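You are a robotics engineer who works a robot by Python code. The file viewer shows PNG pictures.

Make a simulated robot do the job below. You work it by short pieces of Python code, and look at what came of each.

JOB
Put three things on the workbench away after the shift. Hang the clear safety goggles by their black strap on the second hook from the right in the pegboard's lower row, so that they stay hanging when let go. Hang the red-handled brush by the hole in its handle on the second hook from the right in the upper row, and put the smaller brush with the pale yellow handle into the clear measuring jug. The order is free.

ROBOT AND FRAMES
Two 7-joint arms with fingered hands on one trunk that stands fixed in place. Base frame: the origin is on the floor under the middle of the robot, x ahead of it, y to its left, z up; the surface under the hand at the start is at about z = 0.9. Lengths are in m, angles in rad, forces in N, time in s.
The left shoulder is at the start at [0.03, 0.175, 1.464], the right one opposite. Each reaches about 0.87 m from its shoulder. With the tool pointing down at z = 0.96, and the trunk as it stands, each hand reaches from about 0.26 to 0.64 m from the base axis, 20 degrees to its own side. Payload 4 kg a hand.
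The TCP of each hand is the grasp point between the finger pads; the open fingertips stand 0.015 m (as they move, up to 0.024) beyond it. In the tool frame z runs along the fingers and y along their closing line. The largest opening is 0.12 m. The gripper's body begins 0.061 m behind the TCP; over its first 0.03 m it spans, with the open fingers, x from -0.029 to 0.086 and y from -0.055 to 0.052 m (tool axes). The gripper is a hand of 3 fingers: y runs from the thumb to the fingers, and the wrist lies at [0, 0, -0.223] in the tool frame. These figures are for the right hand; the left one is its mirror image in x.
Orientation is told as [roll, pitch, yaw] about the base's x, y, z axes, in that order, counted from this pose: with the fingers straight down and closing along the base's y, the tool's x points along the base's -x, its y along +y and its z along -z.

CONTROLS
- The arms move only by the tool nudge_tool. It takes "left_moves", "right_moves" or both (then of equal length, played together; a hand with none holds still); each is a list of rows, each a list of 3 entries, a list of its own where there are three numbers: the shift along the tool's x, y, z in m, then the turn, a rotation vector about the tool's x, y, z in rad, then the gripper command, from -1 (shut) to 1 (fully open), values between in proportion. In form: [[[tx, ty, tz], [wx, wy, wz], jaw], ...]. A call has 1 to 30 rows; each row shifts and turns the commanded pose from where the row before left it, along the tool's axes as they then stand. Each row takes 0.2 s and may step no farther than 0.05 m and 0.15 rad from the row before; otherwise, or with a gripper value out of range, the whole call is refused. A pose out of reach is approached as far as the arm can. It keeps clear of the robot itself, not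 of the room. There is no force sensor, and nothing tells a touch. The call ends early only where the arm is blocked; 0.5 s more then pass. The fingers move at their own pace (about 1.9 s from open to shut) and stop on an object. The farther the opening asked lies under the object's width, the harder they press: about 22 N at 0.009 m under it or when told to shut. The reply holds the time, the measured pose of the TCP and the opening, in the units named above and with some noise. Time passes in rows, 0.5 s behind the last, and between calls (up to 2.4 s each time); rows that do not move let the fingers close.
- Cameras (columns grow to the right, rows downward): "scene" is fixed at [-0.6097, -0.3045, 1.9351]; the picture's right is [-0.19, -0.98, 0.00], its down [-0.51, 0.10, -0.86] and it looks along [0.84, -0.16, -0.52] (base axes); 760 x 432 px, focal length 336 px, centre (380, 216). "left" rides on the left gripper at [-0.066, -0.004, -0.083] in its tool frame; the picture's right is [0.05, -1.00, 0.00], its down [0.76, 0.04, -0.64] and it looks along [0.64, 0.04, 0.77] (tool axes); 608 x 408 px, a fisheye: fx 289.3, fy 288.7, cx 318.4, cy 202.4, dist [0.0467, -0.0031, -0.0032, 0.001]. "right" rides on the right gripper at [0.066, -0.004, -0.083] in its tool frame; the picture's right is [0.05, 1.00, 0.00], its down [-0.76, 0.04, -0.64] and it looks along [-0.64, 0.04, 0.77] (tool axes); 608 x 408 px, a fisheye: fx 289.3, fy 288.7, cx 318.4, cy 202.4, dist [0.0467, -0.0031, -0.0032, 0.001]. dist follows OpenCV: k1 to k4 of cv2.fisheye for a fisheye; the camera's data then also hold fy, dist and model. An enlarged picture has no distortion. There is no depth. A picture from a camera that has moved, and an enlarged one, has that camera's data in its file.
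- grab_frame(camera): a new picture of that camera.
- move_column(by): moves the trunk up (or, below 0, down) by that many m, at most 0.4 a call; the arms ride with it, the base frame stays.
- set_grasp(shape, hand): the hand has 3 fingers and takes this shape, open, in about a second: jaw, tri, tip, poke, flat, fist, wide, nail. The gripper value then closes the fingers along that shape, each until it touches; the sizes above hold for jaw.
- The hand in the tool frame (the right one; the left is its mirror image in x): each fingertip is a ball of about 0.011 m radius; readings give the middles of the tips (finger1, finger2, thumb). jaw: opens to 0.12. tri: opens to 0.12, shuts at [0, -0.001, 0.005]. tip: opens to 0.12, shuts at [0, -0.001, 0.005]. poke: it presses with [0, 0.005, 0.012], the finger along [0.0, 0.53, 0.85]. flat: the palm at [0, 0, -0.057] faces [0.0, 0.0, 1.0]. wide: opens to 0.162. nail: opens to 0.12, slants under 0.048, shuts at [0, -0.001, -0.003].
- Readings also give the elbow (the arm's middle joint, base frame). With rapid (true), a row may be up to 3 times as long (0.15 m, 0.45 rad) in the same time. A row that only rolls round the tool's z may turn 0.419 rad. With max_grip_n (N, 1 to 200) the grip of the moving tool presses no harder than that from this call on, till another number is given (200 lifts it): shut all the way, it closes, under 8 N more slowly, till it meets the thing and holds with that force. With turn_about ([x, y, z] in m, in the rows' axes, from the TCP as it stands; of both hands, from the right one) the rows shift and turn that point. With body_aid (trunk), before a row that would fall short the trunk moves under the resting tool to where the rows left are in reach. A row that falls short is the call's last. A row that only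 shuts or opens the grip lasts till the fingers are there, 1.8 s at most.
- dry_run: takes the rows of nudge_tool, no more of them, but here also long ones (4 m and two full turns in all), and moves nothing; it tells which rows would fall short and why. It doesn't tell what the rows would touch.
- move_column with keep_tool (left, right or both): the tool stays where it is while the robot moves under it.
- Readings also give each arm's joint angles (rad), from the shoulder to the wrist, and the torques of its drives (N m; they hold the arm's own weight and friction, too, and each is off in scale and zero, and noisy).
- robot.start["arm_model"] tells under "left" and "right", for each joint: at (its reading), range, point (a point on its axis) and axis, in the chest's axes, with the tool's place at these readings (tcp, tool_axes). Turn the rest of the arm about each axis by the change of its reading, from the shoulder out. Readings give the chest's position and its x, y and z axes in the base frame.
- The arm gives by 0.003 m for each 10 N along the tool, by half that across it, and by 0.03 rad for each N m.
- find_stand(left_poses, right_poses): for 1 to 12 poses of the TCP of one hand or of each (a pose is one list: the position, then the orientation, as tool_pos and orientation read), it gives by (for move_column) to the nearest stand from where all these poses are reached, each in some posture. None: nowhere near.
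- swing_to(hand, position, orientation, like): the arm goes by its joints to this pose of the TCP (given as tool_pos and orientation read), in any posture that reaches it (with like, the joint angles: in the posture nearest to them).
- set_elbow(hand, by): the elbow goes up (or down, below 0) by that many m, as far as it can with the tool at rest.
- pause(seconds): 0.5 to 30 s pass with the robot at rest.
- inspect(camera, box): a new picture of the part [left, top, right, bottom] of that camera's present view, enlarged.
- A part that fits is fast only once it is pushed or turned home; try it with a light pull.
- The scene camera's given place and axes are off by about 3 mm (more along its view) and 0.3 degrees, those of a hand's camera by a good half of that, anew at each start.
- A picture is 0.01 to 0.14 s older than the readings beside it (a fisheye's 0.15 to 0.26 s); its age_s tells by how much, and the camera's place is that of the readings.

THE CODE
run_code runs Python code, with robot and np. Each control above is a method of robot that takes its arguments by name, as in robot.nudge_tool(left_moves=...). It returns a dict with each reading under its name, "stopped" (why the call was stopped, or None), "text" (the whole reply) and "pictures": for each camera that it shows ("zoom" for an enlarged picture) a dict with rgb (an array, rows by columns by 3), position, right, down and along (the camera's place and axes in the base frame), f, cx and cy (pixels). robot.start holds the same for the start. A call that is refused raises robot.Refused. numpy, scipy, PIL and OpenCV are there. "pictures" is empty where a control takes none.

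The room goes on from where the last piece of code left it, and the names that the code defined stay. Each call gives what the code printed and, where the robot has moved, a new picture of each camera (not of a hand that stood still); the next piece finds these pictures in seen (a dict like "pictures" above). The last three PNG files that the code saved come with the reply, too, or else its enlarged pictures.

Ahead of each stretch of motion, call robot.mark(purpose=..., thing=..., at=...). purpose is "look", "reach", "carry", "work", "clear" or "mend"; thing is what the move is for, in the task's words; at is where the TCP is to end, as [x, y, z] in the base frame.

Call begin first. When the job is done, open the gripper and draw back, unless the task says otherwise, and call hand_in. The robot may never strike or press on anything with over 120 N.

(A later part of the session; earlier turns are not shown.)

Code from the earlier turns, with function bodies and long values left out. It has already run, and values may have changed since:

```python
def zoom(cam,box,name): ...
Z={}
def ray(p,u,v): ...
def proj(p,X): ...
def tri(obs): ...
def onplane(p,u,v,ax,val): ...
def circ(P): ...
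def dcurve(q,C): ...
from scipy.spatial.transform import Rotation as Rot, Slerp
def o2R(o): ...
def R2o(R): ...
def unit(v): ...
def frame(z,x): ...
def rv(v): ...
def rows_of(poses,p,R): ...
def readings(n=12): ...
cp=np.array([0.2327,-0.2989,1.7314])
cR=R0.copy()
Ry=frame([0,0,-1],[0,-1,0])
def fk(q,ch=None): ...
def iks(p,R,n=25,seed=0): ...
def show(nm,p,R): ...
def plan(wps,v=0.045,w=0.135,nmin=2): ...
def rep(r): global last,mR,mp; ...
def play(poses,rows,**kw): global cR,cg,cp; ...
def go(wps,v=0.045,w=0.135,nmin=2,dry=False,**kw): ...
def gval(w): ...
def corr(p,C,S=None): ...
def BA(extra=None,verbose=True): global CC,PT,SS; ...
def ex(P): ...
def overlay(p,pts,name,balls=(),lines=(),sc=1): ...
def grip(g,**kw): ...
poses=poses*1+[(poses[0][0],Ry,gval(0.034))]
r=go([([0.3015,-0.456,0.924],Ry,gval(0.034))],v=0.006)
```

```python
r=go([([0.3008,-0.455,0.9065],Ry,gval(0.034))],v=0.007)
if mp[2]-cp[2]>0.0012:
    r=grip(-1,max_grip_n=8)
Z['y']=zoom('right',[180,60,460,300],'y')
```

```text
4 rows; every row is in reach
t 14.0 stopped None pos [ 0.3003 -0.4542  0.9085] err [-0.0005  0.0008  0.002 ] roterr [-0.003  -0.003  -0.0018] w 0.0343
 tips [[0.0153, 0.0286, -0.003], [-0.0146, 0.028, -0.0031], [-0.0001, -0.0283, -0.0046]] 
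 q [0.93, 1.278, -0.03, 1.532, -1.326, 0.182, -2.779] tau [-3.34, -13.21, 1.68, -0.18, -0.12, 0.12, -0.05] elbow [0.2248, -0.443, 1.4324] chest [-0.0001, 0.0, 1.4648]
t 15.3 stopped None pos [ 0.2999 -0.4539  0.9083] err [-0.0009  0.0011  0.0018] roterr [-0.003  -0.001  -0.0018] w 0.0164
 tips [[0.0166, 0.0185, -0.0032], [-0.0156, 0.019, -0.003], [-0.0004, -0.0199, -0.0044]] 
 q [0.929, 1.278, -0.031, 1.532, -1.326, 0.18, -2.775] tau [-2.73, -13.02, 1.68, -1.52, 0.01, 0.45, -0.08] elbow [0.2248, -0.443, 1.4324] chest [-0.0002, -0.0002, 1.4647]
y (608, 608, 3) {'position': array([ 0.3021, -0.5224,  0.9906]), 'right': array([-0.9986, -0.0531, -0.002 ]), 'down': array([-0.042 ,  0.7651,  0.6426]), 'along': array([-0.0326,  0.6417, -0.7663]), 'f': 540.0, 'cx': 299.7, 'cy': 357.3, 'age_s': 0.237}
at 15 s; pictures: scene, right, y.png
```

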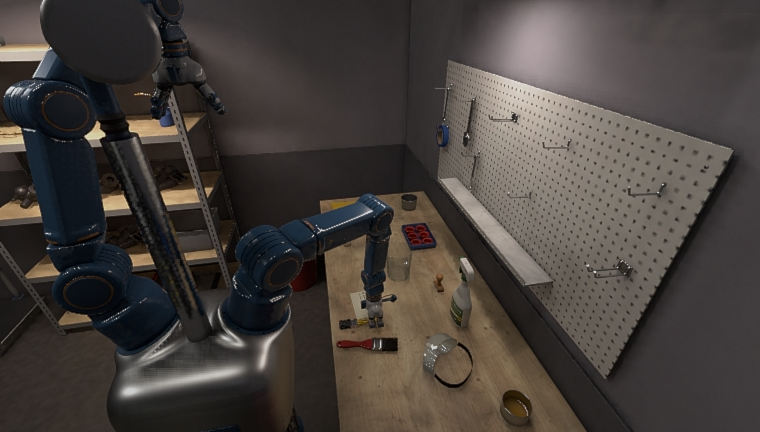

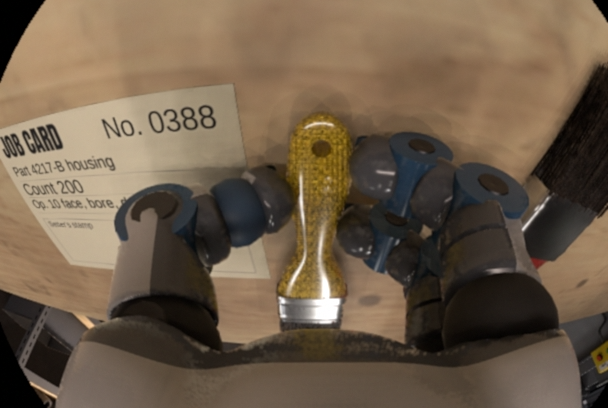

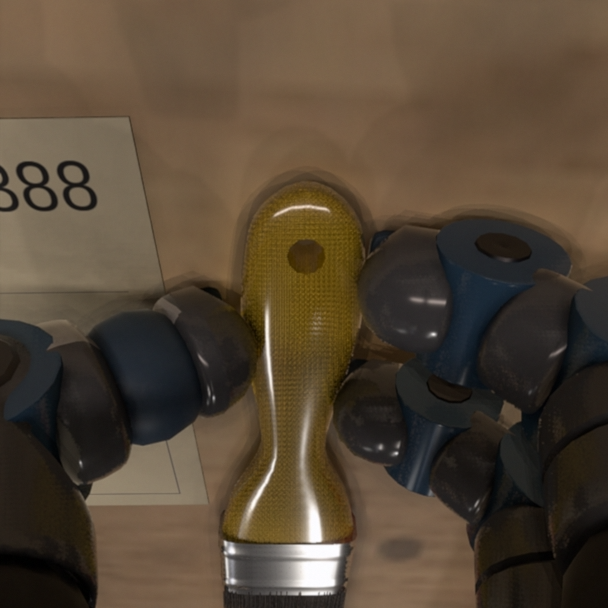

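```python
robot.mark(purpose='carry',thing='smaller brush with the pale yellow handle',at=[0.57,-0.63,1.04])
r=go([(cp+[0,0,0.024],cR,-1)],v=0.008)
Z['y']=zoom('right',[180,60,460,300],'y')
Z['z']=zoom('scene',[335,285,405,335],'z')
```

```text
4 rows; every row is in reach
t 16.4 stopped None pos [ 0.2993 -0.4556  0.9331] err [-0.0015 -0.0006  0.0026] roterr [-0.003  -0.001  -0.0018] w 0.0149
 tips [[0.0163, 0.0164, -0.0035], [-0.0146, 0.0148, -0.0052], [0.0006, -0.0169, -0.0062]] 
 q [0.913, 1.21, -0.037, 1.604, -1.328, 0.18, -2.761] tau [-2.89, -14.22, 2.57, -1.53, 0.03, 0.17, -0.12] elbow [0.2267, -0.4455, 1.4553] chest [0.0001, -0.0003, 1.4648]
y (608, 608, 3) {'position': array([ 0.3026, -0.5236,  1.0153]), 'right': array([-0.9986, -0.0524, -0.0008]), 'down': array([-0.0406,  0.7657,  0.642 ]), 'along': array([-0.033 ,  0.6411, -0.7668]), 'f': 540.0, 'cx': 299.7, 'cy': 357.3, 'age_s': 0.216}
z (432, 760, 3) {'position': array([-0.6097, -0.3045,  1.9351]), 'right': array([-0.1879, -0.9822,  0.    ]), 'down': array([-0.508 ,  0.0972, -0.8558]), 'along': array([ 0.8406, -0.1608, -0.5172]), 'f': 2905.5, 'cx': 466.4, 'cy': -596.2, 'age_s': 0.083}
at 16 s; pictures: scene, right, y.png, z.png
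```

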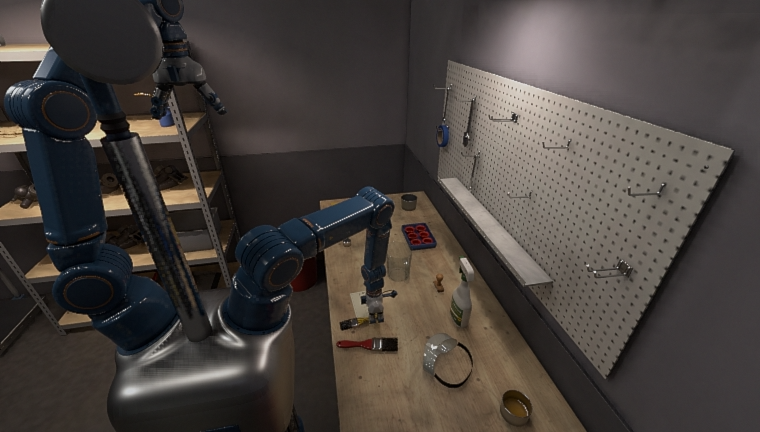

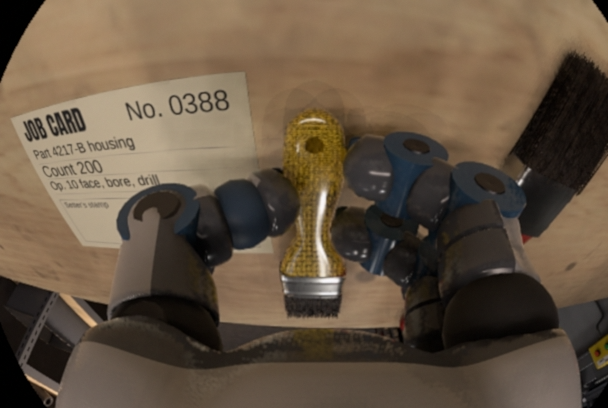

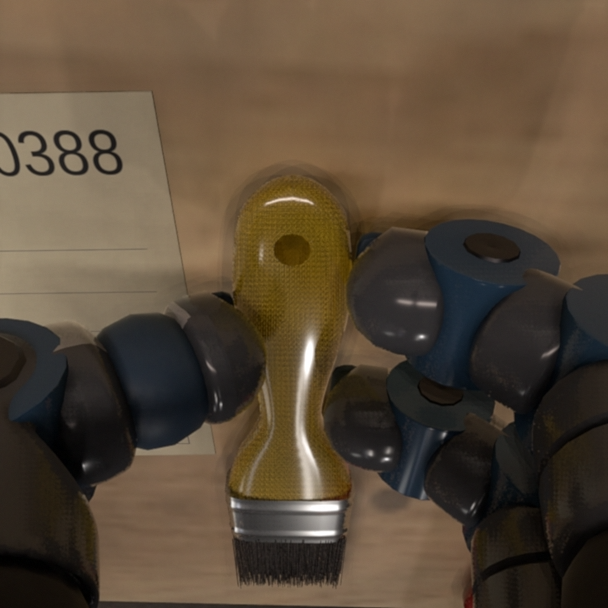

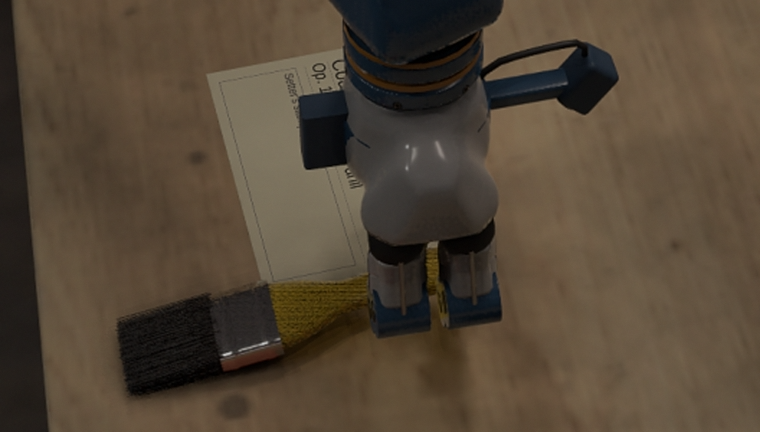

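```python
piv=np.array([0.297,-0.319,0.9015])
def about(p,R,Q,c): return c+Q@(p-c),Q@R
wps=[]
for f in np.linspace(0,1,9)[1:]:
    Q=rv([0,0,np.radians(35)*f**1.5])@rv([-np.radians(55)*f,0,0])
    p,R=about(cp,cR,Q,piv);wps.append((p+[0,0,0.004*f*f],R,-1))
print(wps[-1])
r=go(wps,v=0.02,w=0.11,max_grip_n=12)
Z['y']=zoom('right',[180,60,460,340],'y')
Z['z']=zoom('scene',[320,250,420,335],'z')
```

```text
(array([ 0.3312, -0.3613,  1.0335]), array([[ 0.329 , -0.8192,  0.4698],
       [-0.4698, -0.5736, -0.671 ],
       [ 0.8192, -0.    , -0.5736]]), -1)
12 rows; every row is in reach
t 19.6 stopped None pos [ 0.3303 -0.3611  1.0346] err [-0.0009  0.0002  0.0011] roterr [ 0.0013  0.0016 -0.0005] w 0.0114
 tips [[0.0156, 0.0176, -0.0023], [-0.0147, 0.012, -0.0061], [-0.0003, -0.0175, -0.0064]] 
 q [0.572, 1.391, -0.031, 2.178, -2.7, 1.627, -1.562] tau [-3.94, -11.55, 2.72, 2.37, -0.06, 1.64, -0.12] elbow [0.3068, -0.3544, 1.4252] chest [-0.0002, 0.0002, 1.463]
y (608, 608, 3) {'position': array([ 0.3164, -0.3353,  1.1358]), 'right': array([-0.7998, -0.5986,  0.0448]), 'down': array([-0.5885,  0.7673, -0.255 ]), 'along': array([ 0.1182, -0.2303, -0.9659]), 'f': 539.4, 'cx': 299.7, 'cy': 310.0, 'age_s': 0.237}
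z (432, 760, 3) {'position': array([-0.6097, -0.3045,  1.9351]), 'right': array([-0.1879, -0.9822,  0.    ]), 'down': array([-0.508 ,  0.0972, -0.8558]), 'along': array([ 0.8406, -0.1608, -0.5172]), 'f': 1709.1, 'cx': 430.8, 'cy': -172.8, 'age_s': 0.071}
at 20 s; pictures: scene, right, y.png, z.png
```

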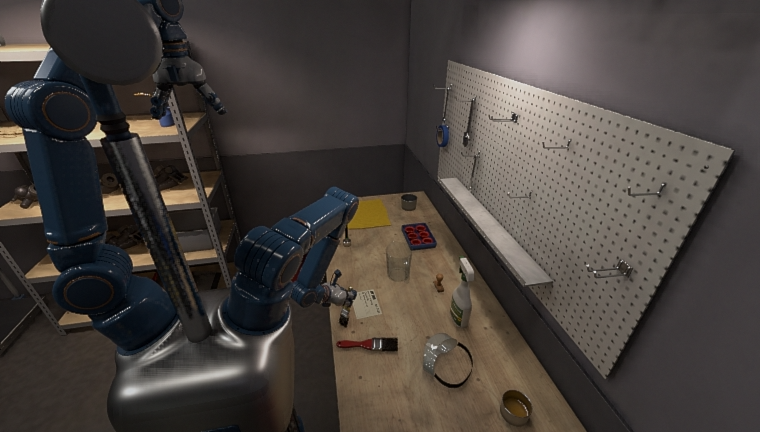

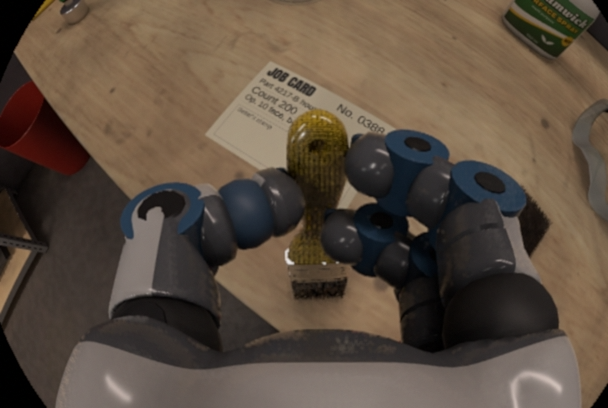

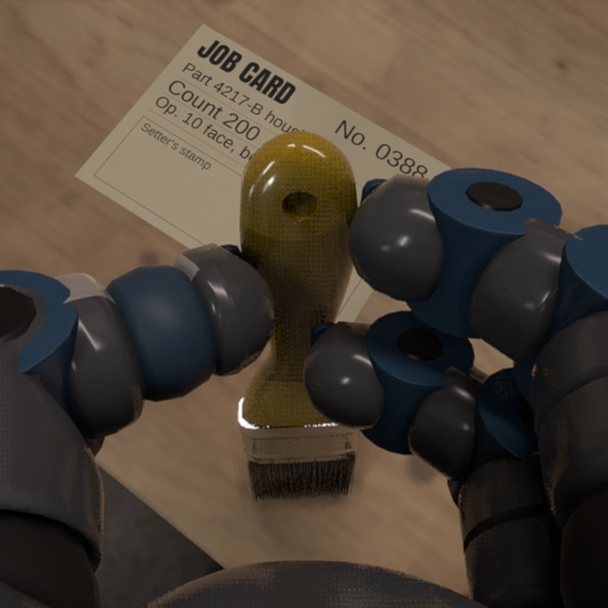

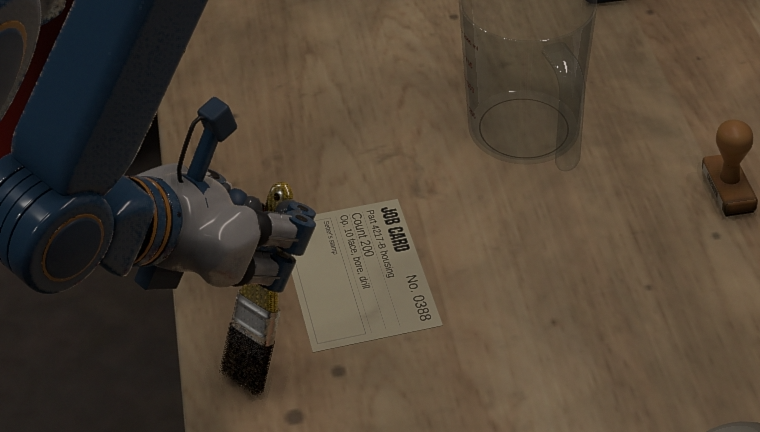

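```python
def cc(p,cam):
    p=dict(p);p['cam']=cam;p['shot']='new';return corr(p,CC)
Z['z2']=zoom('scene',[325,275,385,335],'z2')
a=tri([(cc(Z['y'],'right'),300,497),(cc(Z['z'],'scene'),243,382)]);b=tri([(cc(Z['y'],'right'),298,137),(cc(Z['z'],'scene'),280,187)])
print(a,b,np.linalg.norm(a[0]-b[0]),unit(a[0]-b[0]))
print('tool frame',mR.T@(a[0]-mp),mR.T@(b[0]-mp))
Z['y2']=zoom('right',[260,140,400,280],'y2')
```

```text
z2 (432, 760, 3) {'position': array([-0.6097, -0.3045,  1.9351]), 'right': array([-0.1879, -0.9822,  0.    ]), 'down': array([-0.508 ,  0.0972, -0.8558]), 'along': array([ 0.8406, -0.1608, -0.5172]), 'f': 2421.2, 'cx': 560.0, 'cy': -424.8, 'age_s': 0.071}
(array([ 0.2975, -0.3309,  0.9043]), [0.003, 0.003]) (array([ 0.3428, -0.3758,  1.0561]), [0.0026, 0.0026]) 0.16464577896911917 [-0.2752  0.2729 -0.9219]
tool frame [-0.1317  0.0095  0.0393] [ 0.0286 -0.0018  0.0034]
y2 (608, 608, 3) {'position': array([ 0.3164, -0.3353,  1.1358]), 'right': array([-0.7998, -0.5986,  0.0448]), 'down': array([-0.5885,  0.7673, -0.255 ]), 'along': array([ 0.1182, -0.2303, -0.9659]), 'f': 1203.3, 'cx': 251.9, 'cy': 269.7, 'age_s': 0.237}
at 20 s; pictures: z2.png, y2.png
```

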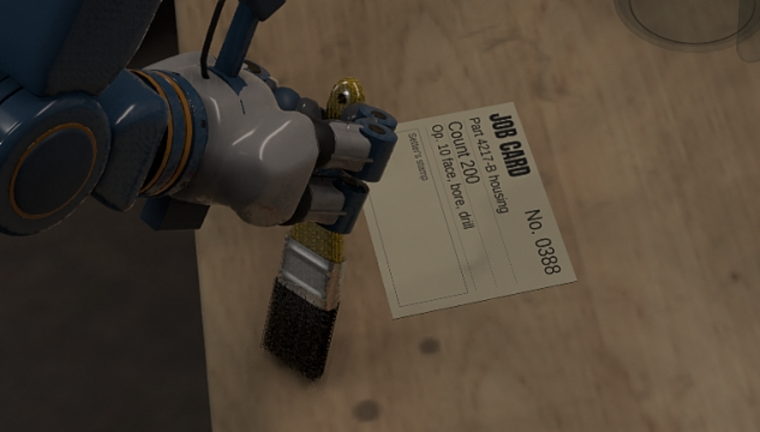

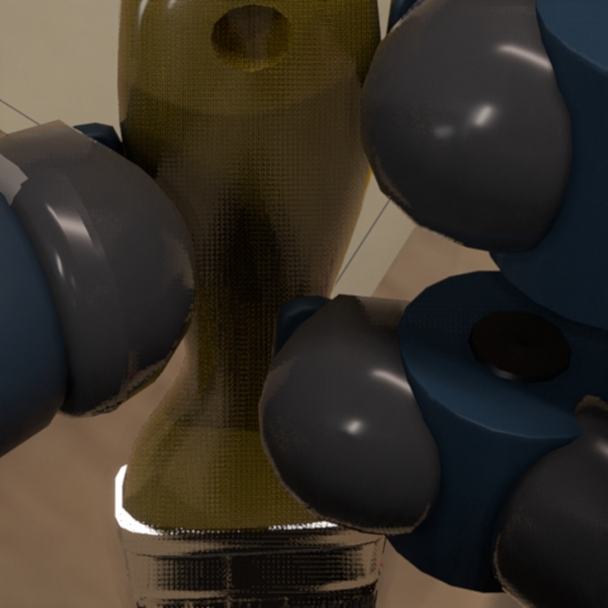

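```python
def Rtool(yawdeg,belowdeg):
    y=np.radians(yawdeg);b=np.radians(belowdeg)
    return frame([np.sin(y)*np.cos(b),-np.cos(y)*np.cos(b),-np.sin(b)],[np.sin(y)*np.sin(b),-np.cos(y)*np.sin(b),np.cos(b)])
print(Rot.from_matrix(cR.T@Rtool(35,35)).magnitude())
r=go([(cp+[-0.006,0.008,0.035],Rtool(37,21),-1)],v=0.012,w=0.07)
Z['y']=zoom('right',[180,60,460,340],'y')
Z['z']=zoom('scene',[320,250,420,335],'z')
```

```text
6.354791700651412e-16
5 rows; every row is in reach
t 21.1 stopped None pos [ 0.324  -0.3529  1.0691] err [-0.0012  0.0004  0.0006] roterr [ 0.0008  0.0011 -0.0015] w 0.0113
 tips [[0.015, 0.0182, -0.0024], [-0.0147, 0.012, -0.0061], [-0.0003, -0.0175, -0.0064]] 
 q [0.387, 1.508, -0.154, 2.194, -2.56, 1.88, -1.349] tau [-3.61, -11.66, 1.49, 3.34, 0.31, 1.75, -0.11] elbow [0.3368, -0.2944, 1.4055] chest [-0.0001, -0.0, 1.4633]
y (608, 608, 3) {'position': array([ 0.294 , -0.3098,  1.1596]), 'right': array([-0.7855, -0.6166,  0.0525]), 'down': array([-0.5608,  0.6736, -0.4814]), 'along': array([ 0.2614, -0.4076, -0.875 ]), 'f': 539.4, 'cx': 299.7, 'cy': 310.0, 'age_s': 0.214}
z (432, 760, 3) {'position': array([-0.6097, -0.3045,  1.9351]), 'right': array([-0.1879, -0.9822,  0.    ]), 'down': array([-0.508 ,  0.0972, -0.8558]), 'along': array([ 0.8406, -0.1608, -0.5172]), 'f': 1709.1, 'cx': 430.8, 'cy': -172.8, 'age_s': 0.082}
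at 21 s; pictures: scene, right, y.png, z.png
```

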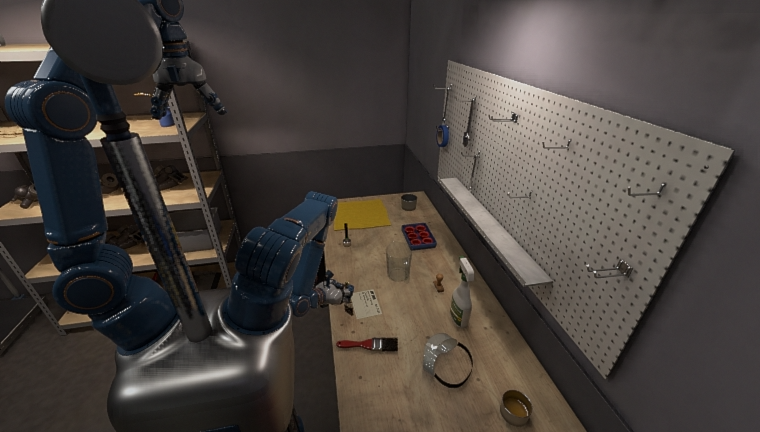

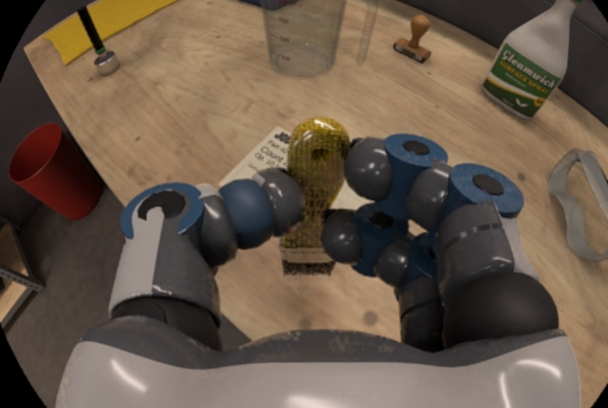

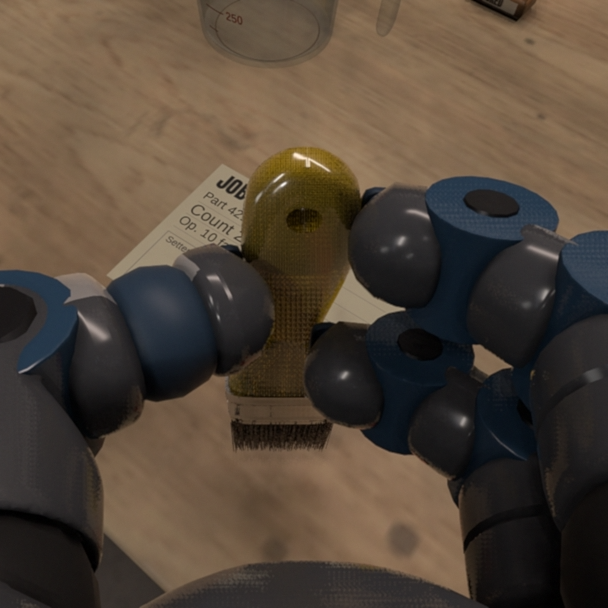

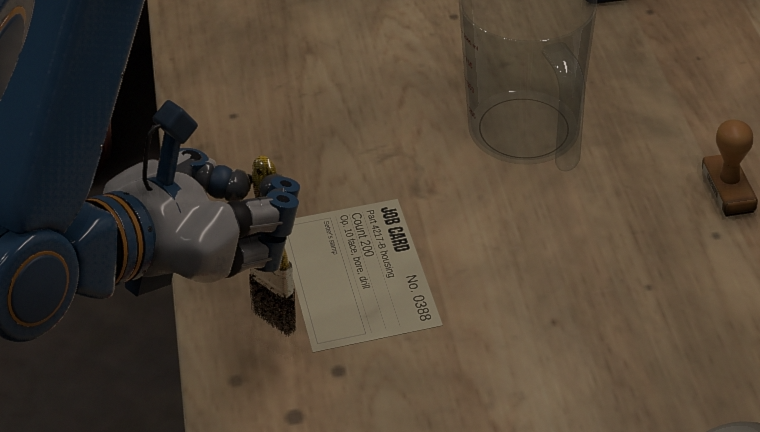

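```python
a=tri([(cc(Z['y'],'right'),280,448),(cc(Z['z'],'scene'),273,322)]);print(a,a[0]-mp)
jc=np.array([0.549,-0.614,0]);hj=np.array([np.sin(np.radians(47)),-np.cos(np.radians(47)),0])
robot.mark(purpose='carry',thing='smaller brush with the pale yellow handle',at=[0.555,-0.62,1.056])
r=go([([0.36,-0.40,1.16],Rtool(40,22),-1),([0.46,-0.515,1.215],Rtool(44,23),-1),(jc+0.0*hj+[0,0,1.20],Rtool(47,24),-1)],v=0.024)
Z['y']=zoom('right',[180,60,460,340],'y')
Z['z']=zoom('scene',[350,195,450,290],'z')
```

```text
(array([ 0.3281, -0.3603,  0.9299]), [0.0012, 0.0012]) [ 0.0041 -0.0074 -0.1392]
19 rows; right hand would fall short: row 12, 13, 14, 15, 16, 17, 18, 19 (row 12: joint 5 at its end (1 is at the shoulder); short by 0.019 m and 0.017 rad; another posture of the arm reaches the last pose; with body_aid the robot looks for a place from which the rows are in reach)
right fingertips at the last pose, as now bent (base frame): [[0.539, -0.63, 1.215], [0.531, -0.615, 1.189], [0.555, -0.598, 1.203]]
y (608, 608, 3) {'position': array([ 0.294 , -0.3098,  1.1596]), 'right': array([-0.7855, -0.6166,  0.0525]), 'down': array([-0.5608,  0.6736, -0.4814]), 'along': array([ 0.2614, -0.4076, -0.875 ]), 'f': 539.4, 'cx': 299.7, 'cy': 310.0, 'age_s': 0.214}
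z (432, 760, 3) {'position': array([-0.6097, -0.3045,  1.9351]), 'right': array([-0.1879, -0.9822,  0.    ]), 'down': array([-0.508 ,  0.0972, -0.8558]), 'along': array([ 0.8406, -0.1608, -0.5172]), 'f': 1529.2, 'cx': 289.1, 'cy': 95.5, 'age_s': 0.082}
at 21 s; pictures: scene, y.png, z.png
```

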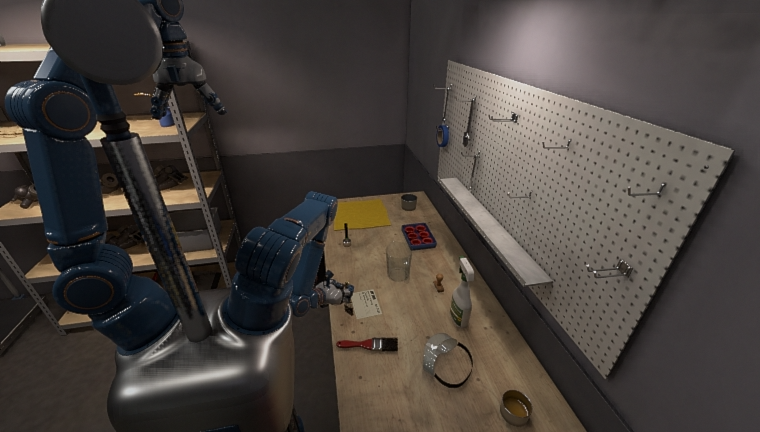

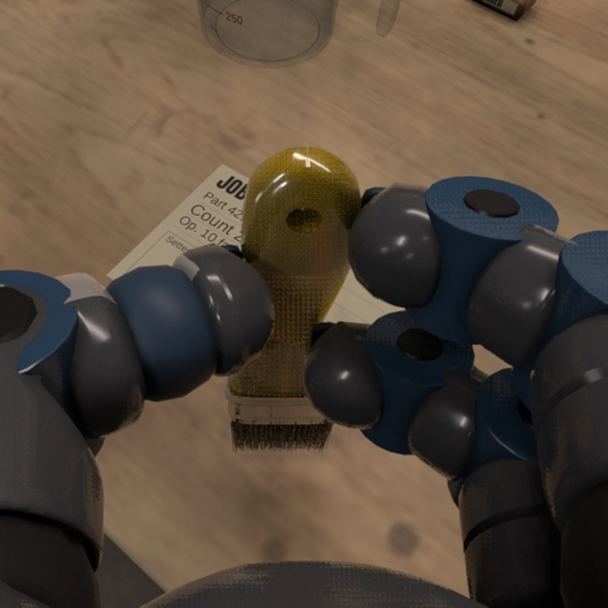

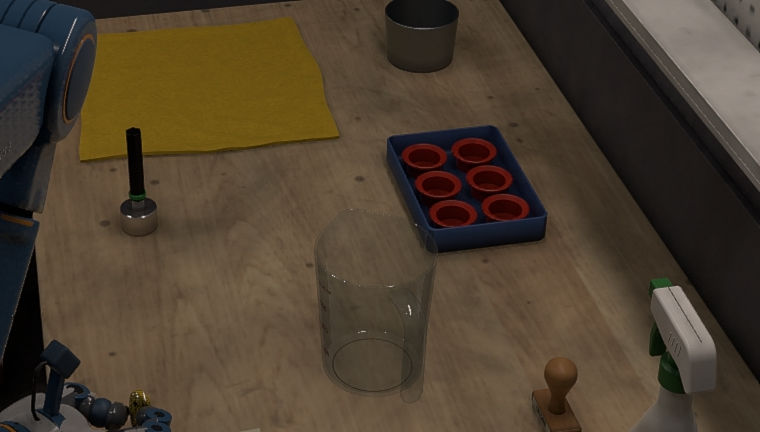

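```python
def dry(wps,v=0.045,w=0.135):
    poses,rows=plan(wps,v,w)
    if len(rows)>30:
        k=int(np.ceil(len(rows)/30));poses=poses[::-1][::k][::-1];rows=rows_of(poses,cp,cR)
    t=robot.dry_run(right_moves=rows)['text'].split('\nright fingertips')[0];return len(rows),t
for yw in [15,22,30,37]:
  for bl in [24,32]:
    print(yw,bl,dry([([0.36,-0.40,1.16],Rtool(37+(yw-37)*0.4,22),-1),([0.46,-0.515,1.215],Rtool(37+(yw-37)*0.8,23),-1),(jc+[0,0,1.20],Rtool(yw,bl),-1),(jc+[0,0,1.05],Rtool(yw,bl),-1)],v=0.024))
```

```text
15 24 (16, 'every row is in reach')
15 32 (16, 'every row is in reach')
22 24 (16, 'every row is in reach')
22 32 (16, 'every row is in reach')
30 24 (16, 'every row is in reach')
30 32 (16, 'every row is in reach')
37 24 (16, 'every row is in reach')
37 32 (16, 'every row is in reach')
at 21 s; pictures: scene
```

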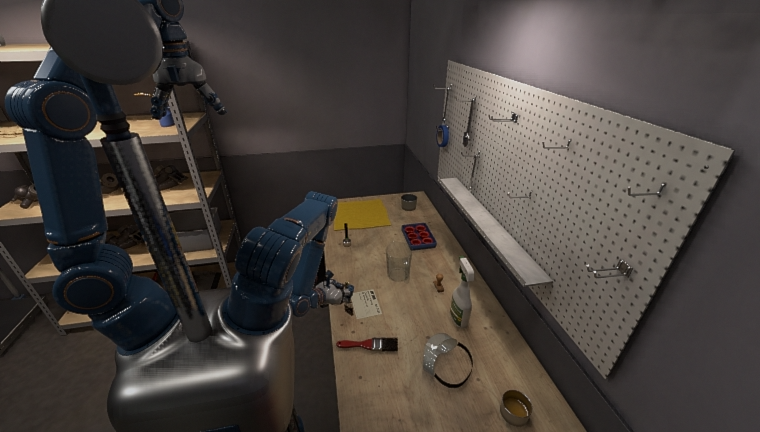

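```python
hj=np.array([np.sin(np.radians(32)),-np.cos(np.radians(32)),0])
r=go([([0.36,-0.40,1.16],Rtool(35,22),-1),([0.46,-0.515,1.212],Rtool(33,23),-1),(jc+[0,0,1.198],Rtool(32,24),-1)],v=0.024)
Z['y']=zoom('right',[180,60,460,340],'y')
Z['z']=zoom('scene',[350,185,450,290],'z')
```

```text
19 rows; every row is in reach
t 25.4 stopped None pos [ 0.5478 -0.6143  1.1978] err [-0.0012 -0.0003 -0.0002] roterr [-0.0006  0.0045  0.0036] w 0.0083
 tips [[0.0148, 0.0178, -0.0007], [-0.0145, 0.01, -0.0064], [0.0, -0.0155, -0.005]] 
 q [0.325, 1.072, -0.501, 1.491, -2.536, 0.7, -1.719] tau [-5.08, -16.78, -1.51, -5.96, -0.25, 1.92, -0.01] elbow [0.3136, -0.3285, 1.5492] chest [-0.0003, 0.0013, 1.4643]
y (608, 608, 3) {'position': array([ 0.5263, -0.572 ,  1.2919]), 'right': array([-0.834 , -0.5491,  0.0543]), 'down': array([-0.515 ,  0.7392, -0.434 ]), 'along': array([ 0.1983, -0.3899, -0.8992]), 'f': 539.4, 'cx': 299.7, 'cy': 310.0, 'age_s': 0.231}
z (432, 760, 3) {'position': array([-0.6097, -0.3045,  1.9351]), 'right': array([-0.1879, -0.9822,  0.    ]), 'down': array([-0.508 ,  0.0972, -0.8558]), 'along': array([ 0.8406, -0.1608, -0.5172]), 'f': 1383.6, 'cx': 297.7, 'cy': 127.5, 'age_s': 0.099}
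at 25 s; pictures: scene, right, y.png, z.png
```

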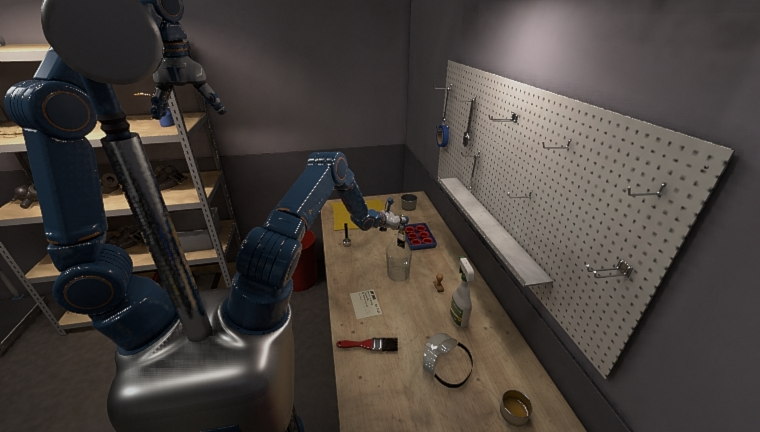

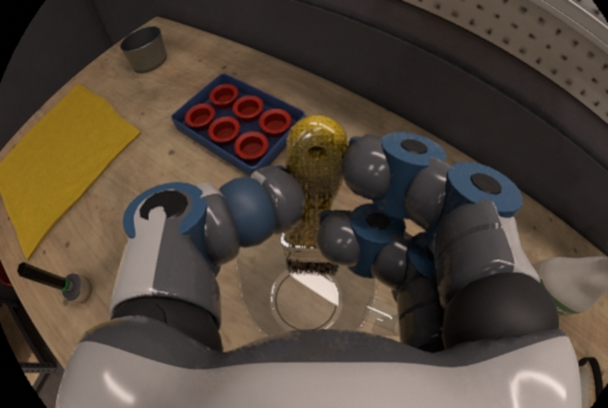

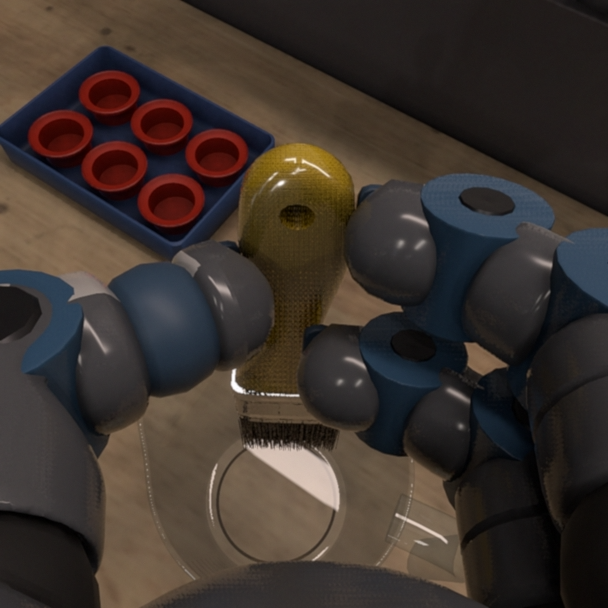

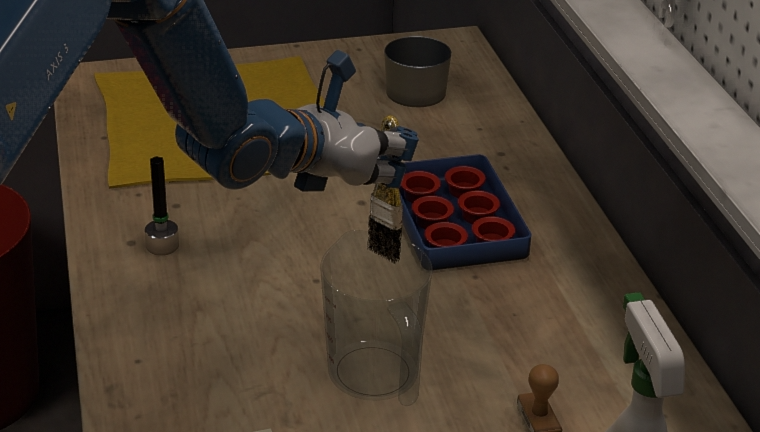

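```python
a=tri([(cc(Z['y'],'right'),288,447),(cc(Z['z'],'scene'),384,256)]);print(a,a[0]-mp)
j2=tri([(cc(Z['y'],'right'),275,500),(cc(Z['z'],'scene'),373,370)]);print(j2)
jc=np.array([j2[0][0],j2[0][1],0])
r=go([(jc+[0,0,1.12],Rtool(32,26),-1),(jc+0.008*hj+[0,0,1.057],Rtool(32,35),-1)],v=0.022,w=0.07)
Z['y']=zoom('right',[120,40,520,360],'y')
Z['z']=zoom('scene',[355,210,445,290],'z')
```

```text
(array([ 0.5461, -0.6187,  1.0571]), [0.0021, 0.0021]) [-0.0017 -0.0044 -0.1407]
(array([ 0.5468, -0.6124,  0.8993]), [0.0011, 0.0011])
8 rows; every row is in reach
t 27.5 stopped None pos [ 0.55   -0.6183  1.0557] err [-0.001   0.0009 -0.0013] roterr [ 0.0002 -0.0005  0.0025] w 0.0082
 tips [[0.0163, 0.0179, -0.0013], [-0.0146, 0.0088, -0.0073], [0.0, -0.0155, -0.005]] 
 q [0.476, 1.389, -0.475, 1.093, -2.428, 0.463, -1.794] tau [-5.1, -17.85, -1.37, -5.98, -0.27, 1.61, -0.01] elbow [0.3159, -0.3439, 1.4333] chest [-0.0003, 0.0013, 1.4645]
y (608, 608, 3) {'position': array([ 0.5371, -0.5933,  1.1571]), 'right': array([-0.8283, -0.5586,  0.0442]), 'down': array([-0.5496,  0.7943, -0.259 ]), 'along': array([ 0.1095, -0.2388, -0.9649]), 'f': 335.0, 'cx': 300.4, 'cy': 308.4, 'age_s': 0.223}
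z (432, 760, 3) {'position': array([-0.6097, -0.3045,  1.9351]), 'right': array([-0.1879, -0.9822,  0.    ]), 'down': array([-0.508 ,  0.0972, -0.8558]), 'along': array([ 0.8406, -0.1608, -0.5172]), 'f': 1815.9, 'cx': 272.0, 'cy': 32.4, 'age_s': 0.09}
at 27 s; pictures: scene, right, y.png, z.png
```

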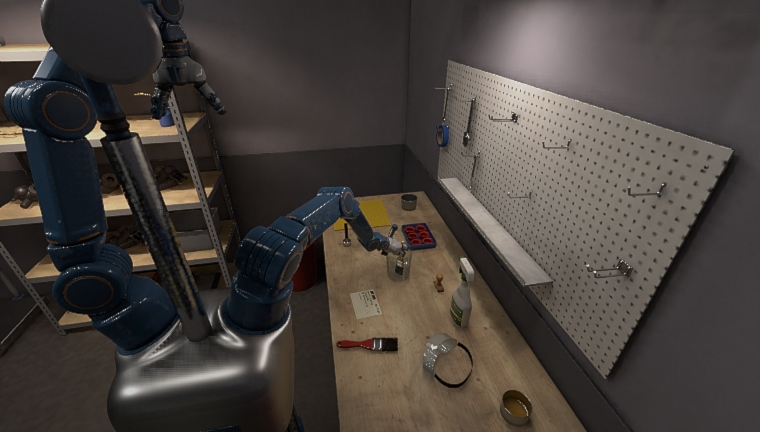

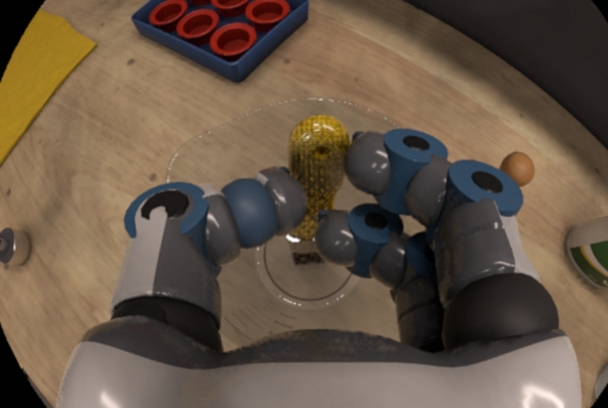

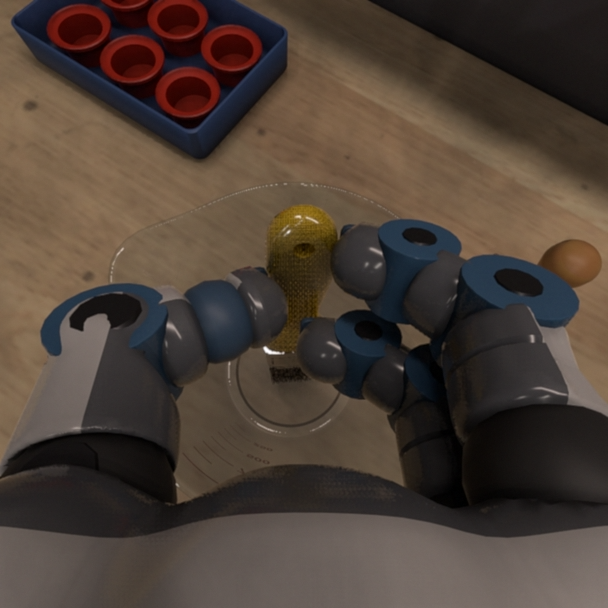

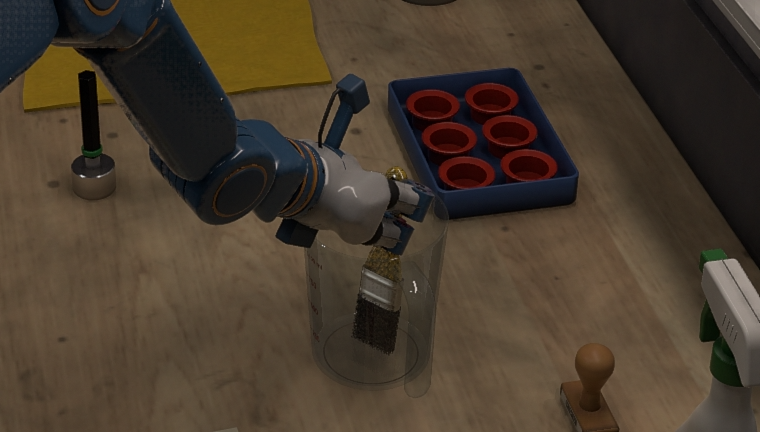

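```python
robot.mark(purpose='clear',thing='smaller brush with the pale yellow handle',at=[0.52,-0.58,1.16])
r=grip(gval(0.036))
r=go([(cp+[0,0,0.045]-0.012*hj,Rtool(32,38),gval(0.04)),([0.50,-0.585,1.17],Rtool(28,48),gval(0.06))],v=0.03,w=0.1)
Z['y']=zoom('right',[120,40,520,360],'y')
Z['z']=zoom('scene',[355,210,445,290],'z')
```

```text
t 29.0 stopped None pos [ 0.5505 -0.618   1.0562] err [-0.0005  0.0012 -0.0008] roterr [-0.0014 -0.0016  0.0055] w 0.0361
 tips [[0.0152, 0.0292, -0.0032], [-0.0151, 0.0289, -0.0023], [0.0, -0.0301, -0.0052]] 
 q [0.476, 1.388, -0.475, 1.094, -2.428, 0.463, -1.794] tau [-4.72, -16.81, -2.04, -5.86, -0.07, 1.36, -0.08] elbow [0.3203, -0.3405, 1.4356] chest [-0.0002, 0.0014, 1.4645]
5 rows; every row is in reach
t 30.5 stopped None pos [ 0.4994 -0.5844  1.1701] err [-0.0006  0.0006  0.0001] roterr [ 0.0029  0.0032 -0.0028] w 0.0597
 tips [[0.015, 0.0398, 0.001], [-0.015, 0.0394, 0.0008], [0.0002, -0.042, -0.0012]] 
 q [0.236, 0.984, -0.639, 1.569, -2.244, 0.213, -1.899] tau [-5.23, -14.75, -2.55, -6.2, -0.09, 1.1, -0.11] elbow [0.3103, -0.3124, 1.5869] chest [-0.0003, 0.0017, 1.4645]
y (608, 608, 3) {'position': array([ 0.4992, -0.5784,  1.2747]), 'right': array([-0.864 , -0.5022,  0.038 ]), 'down': array([-0.5033,  0.8636, -0.0308]), 'along': array([-0.0174, -0.0457, -0.9988]), 'f': 335.0, 'cx': 300.4, 'cy': 308.4, 'age_s': 0.211}
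z (432, 760, 3) {'position': array([-0.6097, -0.3045,  1.9351]), 'right': array([-0.1879, -0.9822,  0.    ]), 'down': array([-0.508 ,  0.0972, -0.8558]), 'along': array([ 0.8406, -0.1608, -0.5172]), 'f': 1815.9, 'cx': 272.0, 'cy': 32.4, 'age_s': 0.079}
at 30 s; pictures: scene, right, y.png, z.png
```

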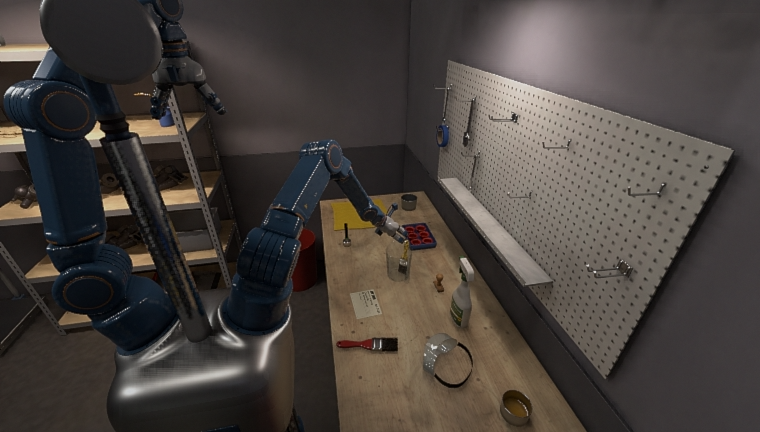

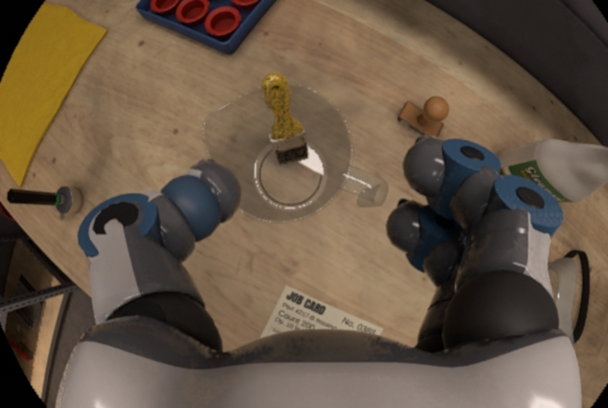

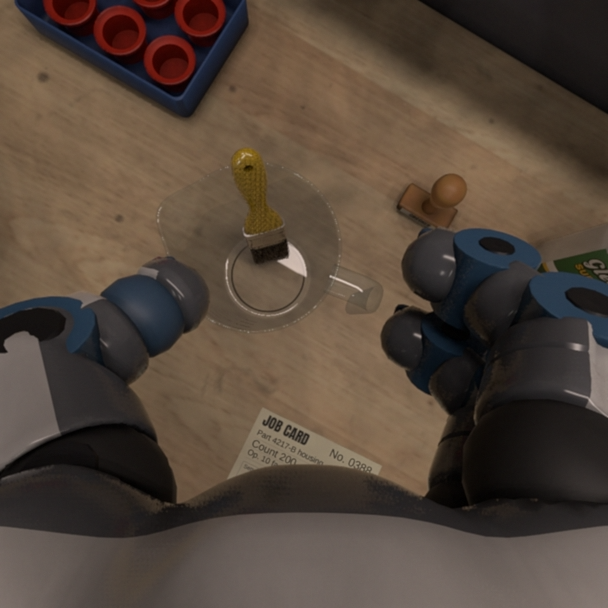

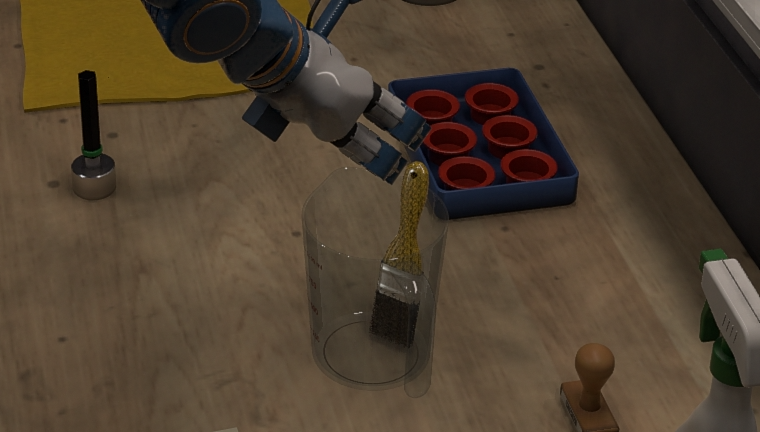

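```python
Z['g1']=zoom('right',[540,240,608,350],'g1')
ng=unit([0.78,0.62,0]);tg=np.radians(17)
ug=-ng*np.cos(tg)+np.array([0,0,-np.sin(tg)]);zg=ng*np.sin(tg)+np.array([0,0,-np.cos(tg)])
G0=frame(zg,ug)            # goggles frame: x toward strap back, z loop normal (down)
Gh=frame([0,-1,0],[0,0,1])
back=np.array([0.003,-0.722,0.909])
def gog_seq(pg,Rg,hangrot=0):
    Q=rv([0,hangrot,0])@Gh@G0.T
    ph=np.array([0.26,-0.925,1.425])+Q@(pg-back);Rh_=Q@Rg
    half=Slerp([0,1],Rot.from_matrix([Rg,Rh_]))(0.5).as_matrix()
    return [(pg+[0,0,0.14],Rg,0),(pg,Rg,0),(pg+[0,0,0.12],Rg,0),((pg+ph)/2+[-0.03,0.1,0.08],half,0),(ph+[0,0.1,0.04],Rh_,0),(ph+[0,0,0.04],Rh_,0),(ph,Rh_,0),(ph+[0,0.12,0],Rh_,0)]
def dryl(wps):
    return robot.dry_run(right_moves=rows_of([(np.array(a,float),b,c) for a,b,c in wps],cp,cR))['text'].split('\nright fingertips')[0]
for nm,pg,ang in [('A',[0.113,-0.70,0.94],0),('A',[0.12,-0.68,0.94],20),('A',[0.12,-0.66,0.94],40),('B',[0.02,-0.59,0.94],0),('B',[0.04,-0.59,0.94],-25),('mid',[0.095,-0.62,0.94],-90)]:
    Rg=G0@rv([0,0,-np.radians(ang)])
    seq=gog_seq(np.array(pg),Rg)
    print(nm,ang,Rg[:,0],seq[-2][0],dryl(seq))
```

```text
g1 (608, 608, 3) {'position': array([ 0.4992, -0.5784,  1.2747]), 'right': array([-0.864 , -0.5022,  0.038 ]), 'down': array([-0.5033,  0.8636, -0.0308]), 'along': array([-0.0174, -0.0457, -0.9988]), 'f': 857.0, 'cx': -799.6, 'cy': -123.7, 'age_s': 0.211}
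A 0 [-0.7486 -0.5951 -0.2924] [ 0.3112 -0.9245  1.3205] every row is in reach
A 20 [-0.4907 -0.8269 -0.2747] [ 0.2999 -0.9298  1.3034] every row is in reach
A 40 [-0.1735 -0.959  -0.224 ] [ 0.2843 -0.9334  1.2915] every row is in reach
B 0 [-0.7486 -0.5951 -0.2924] [ 0.1672 -0.9233  1.3247] every row is in reach
B -25 [-0.9414 -0.2085 -0.265 ] [ 0.1797 -0.9278  1.3097] every row is in reach
mid -90 [-0.6222  0.7828 -0.    ] [ 0.2374 -0.935   1.2864] every row is in reach
at 30 s; pictures: scene, g1.png
```

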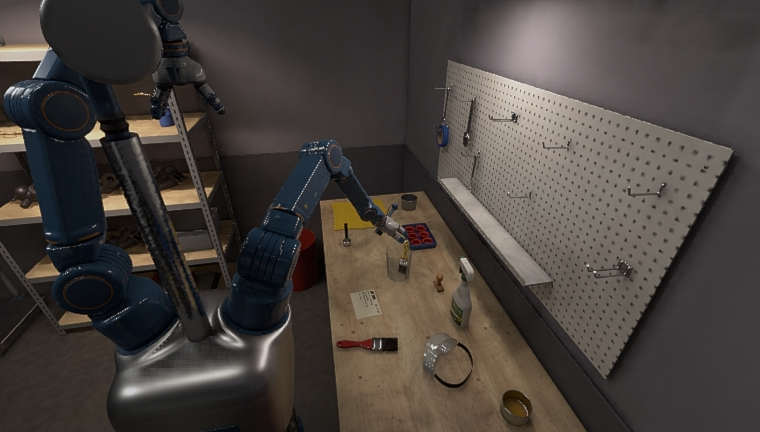

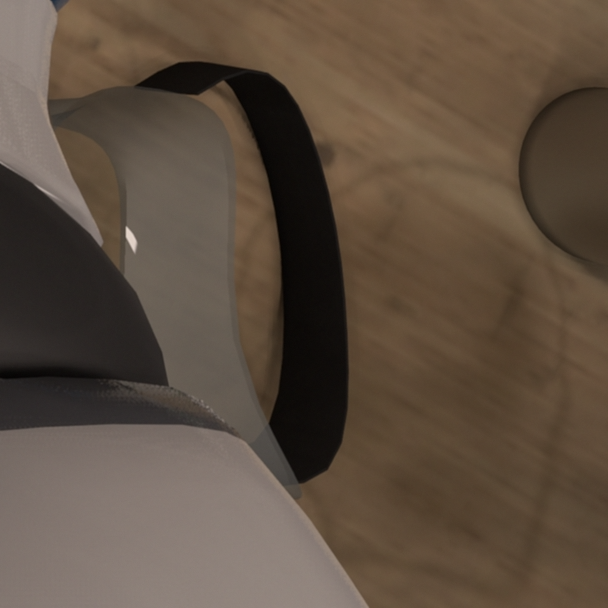

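```python
robot.mark(purpose='reach',thing='clear safety goggles',at=[0.115,-0.695,0.945])
r=robot.set_grasp(shape='jaw',hand='right');cg=1.0
Rg=G0@rv([0,0,-np.radians(10)])
pre=np.array([0.112,-0.695,0.945])-0.11*zg
mid=Slerp([0,1],Rot.from_matrix([cR,Rg]))(0.6).as_matrix()
r=go([([0.25,-0.63,1.16],mid,gval(0.07)),(pre,Rg,gval(0.06))])
Z['g2']=zoom('right',[130,0,520,330],'g2')
Z['g3']=zoom('scene',[395,300,505,395],'g3')
```

```text
14 rows; every row is in reach
t 34.8 stopped None pos [ 0.0859 -0.7141  1.0504] err [-0.0009  0.0009  0.0002] roterr [ 0.0039  0.003  -0.0005] w 0.0602
 tips [[0.015, 0.0408, 0.0048], [-0.0145, 0.0418, 0.0048], [0.0, -0.0426, 0.0033]] 
 q [1.318, 1.234, -0.67, 0.834, -2.187, -1.161, -1.244] tau [-1.12, -18.43, -3.2, -5.42, 0.17, -0.28, -0.1] elbow [0.0879, -0.5025, 1.4316] chest [-0.0002, 0.0015, 1.4645]
g2 (608, 608, 3) {'position': array([ 0.0271, -0.7806,  1.1111]), 'right': array([-0.7742,  0.6298, -0.0633]), 'down': array([0.3045, 0.4584, 0.835 ]), 'along': array([ 0.5548,  0.6272, -0.5466]), 'f': 321.5, 'cx': 289.3, 'cy': 374.9, 'age_s': 0.228}
g3 (432, 760, 3) {'position': array([-0.6097, -0.3045,  1.9351]), 'right': array([-0.1879, -0.9822,  0.    ]), 'down': array([-0.508 ,  0.0972, -0.8558]), 'along': array([ 0.8406, -0.1608, -0.5172]), 'f': 1529.2, 'cx': 61.7, 'cy': -382.0, 'age_s': 0.095}
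at 35 s; pictures: scene, right, g2.png, g3.png
```

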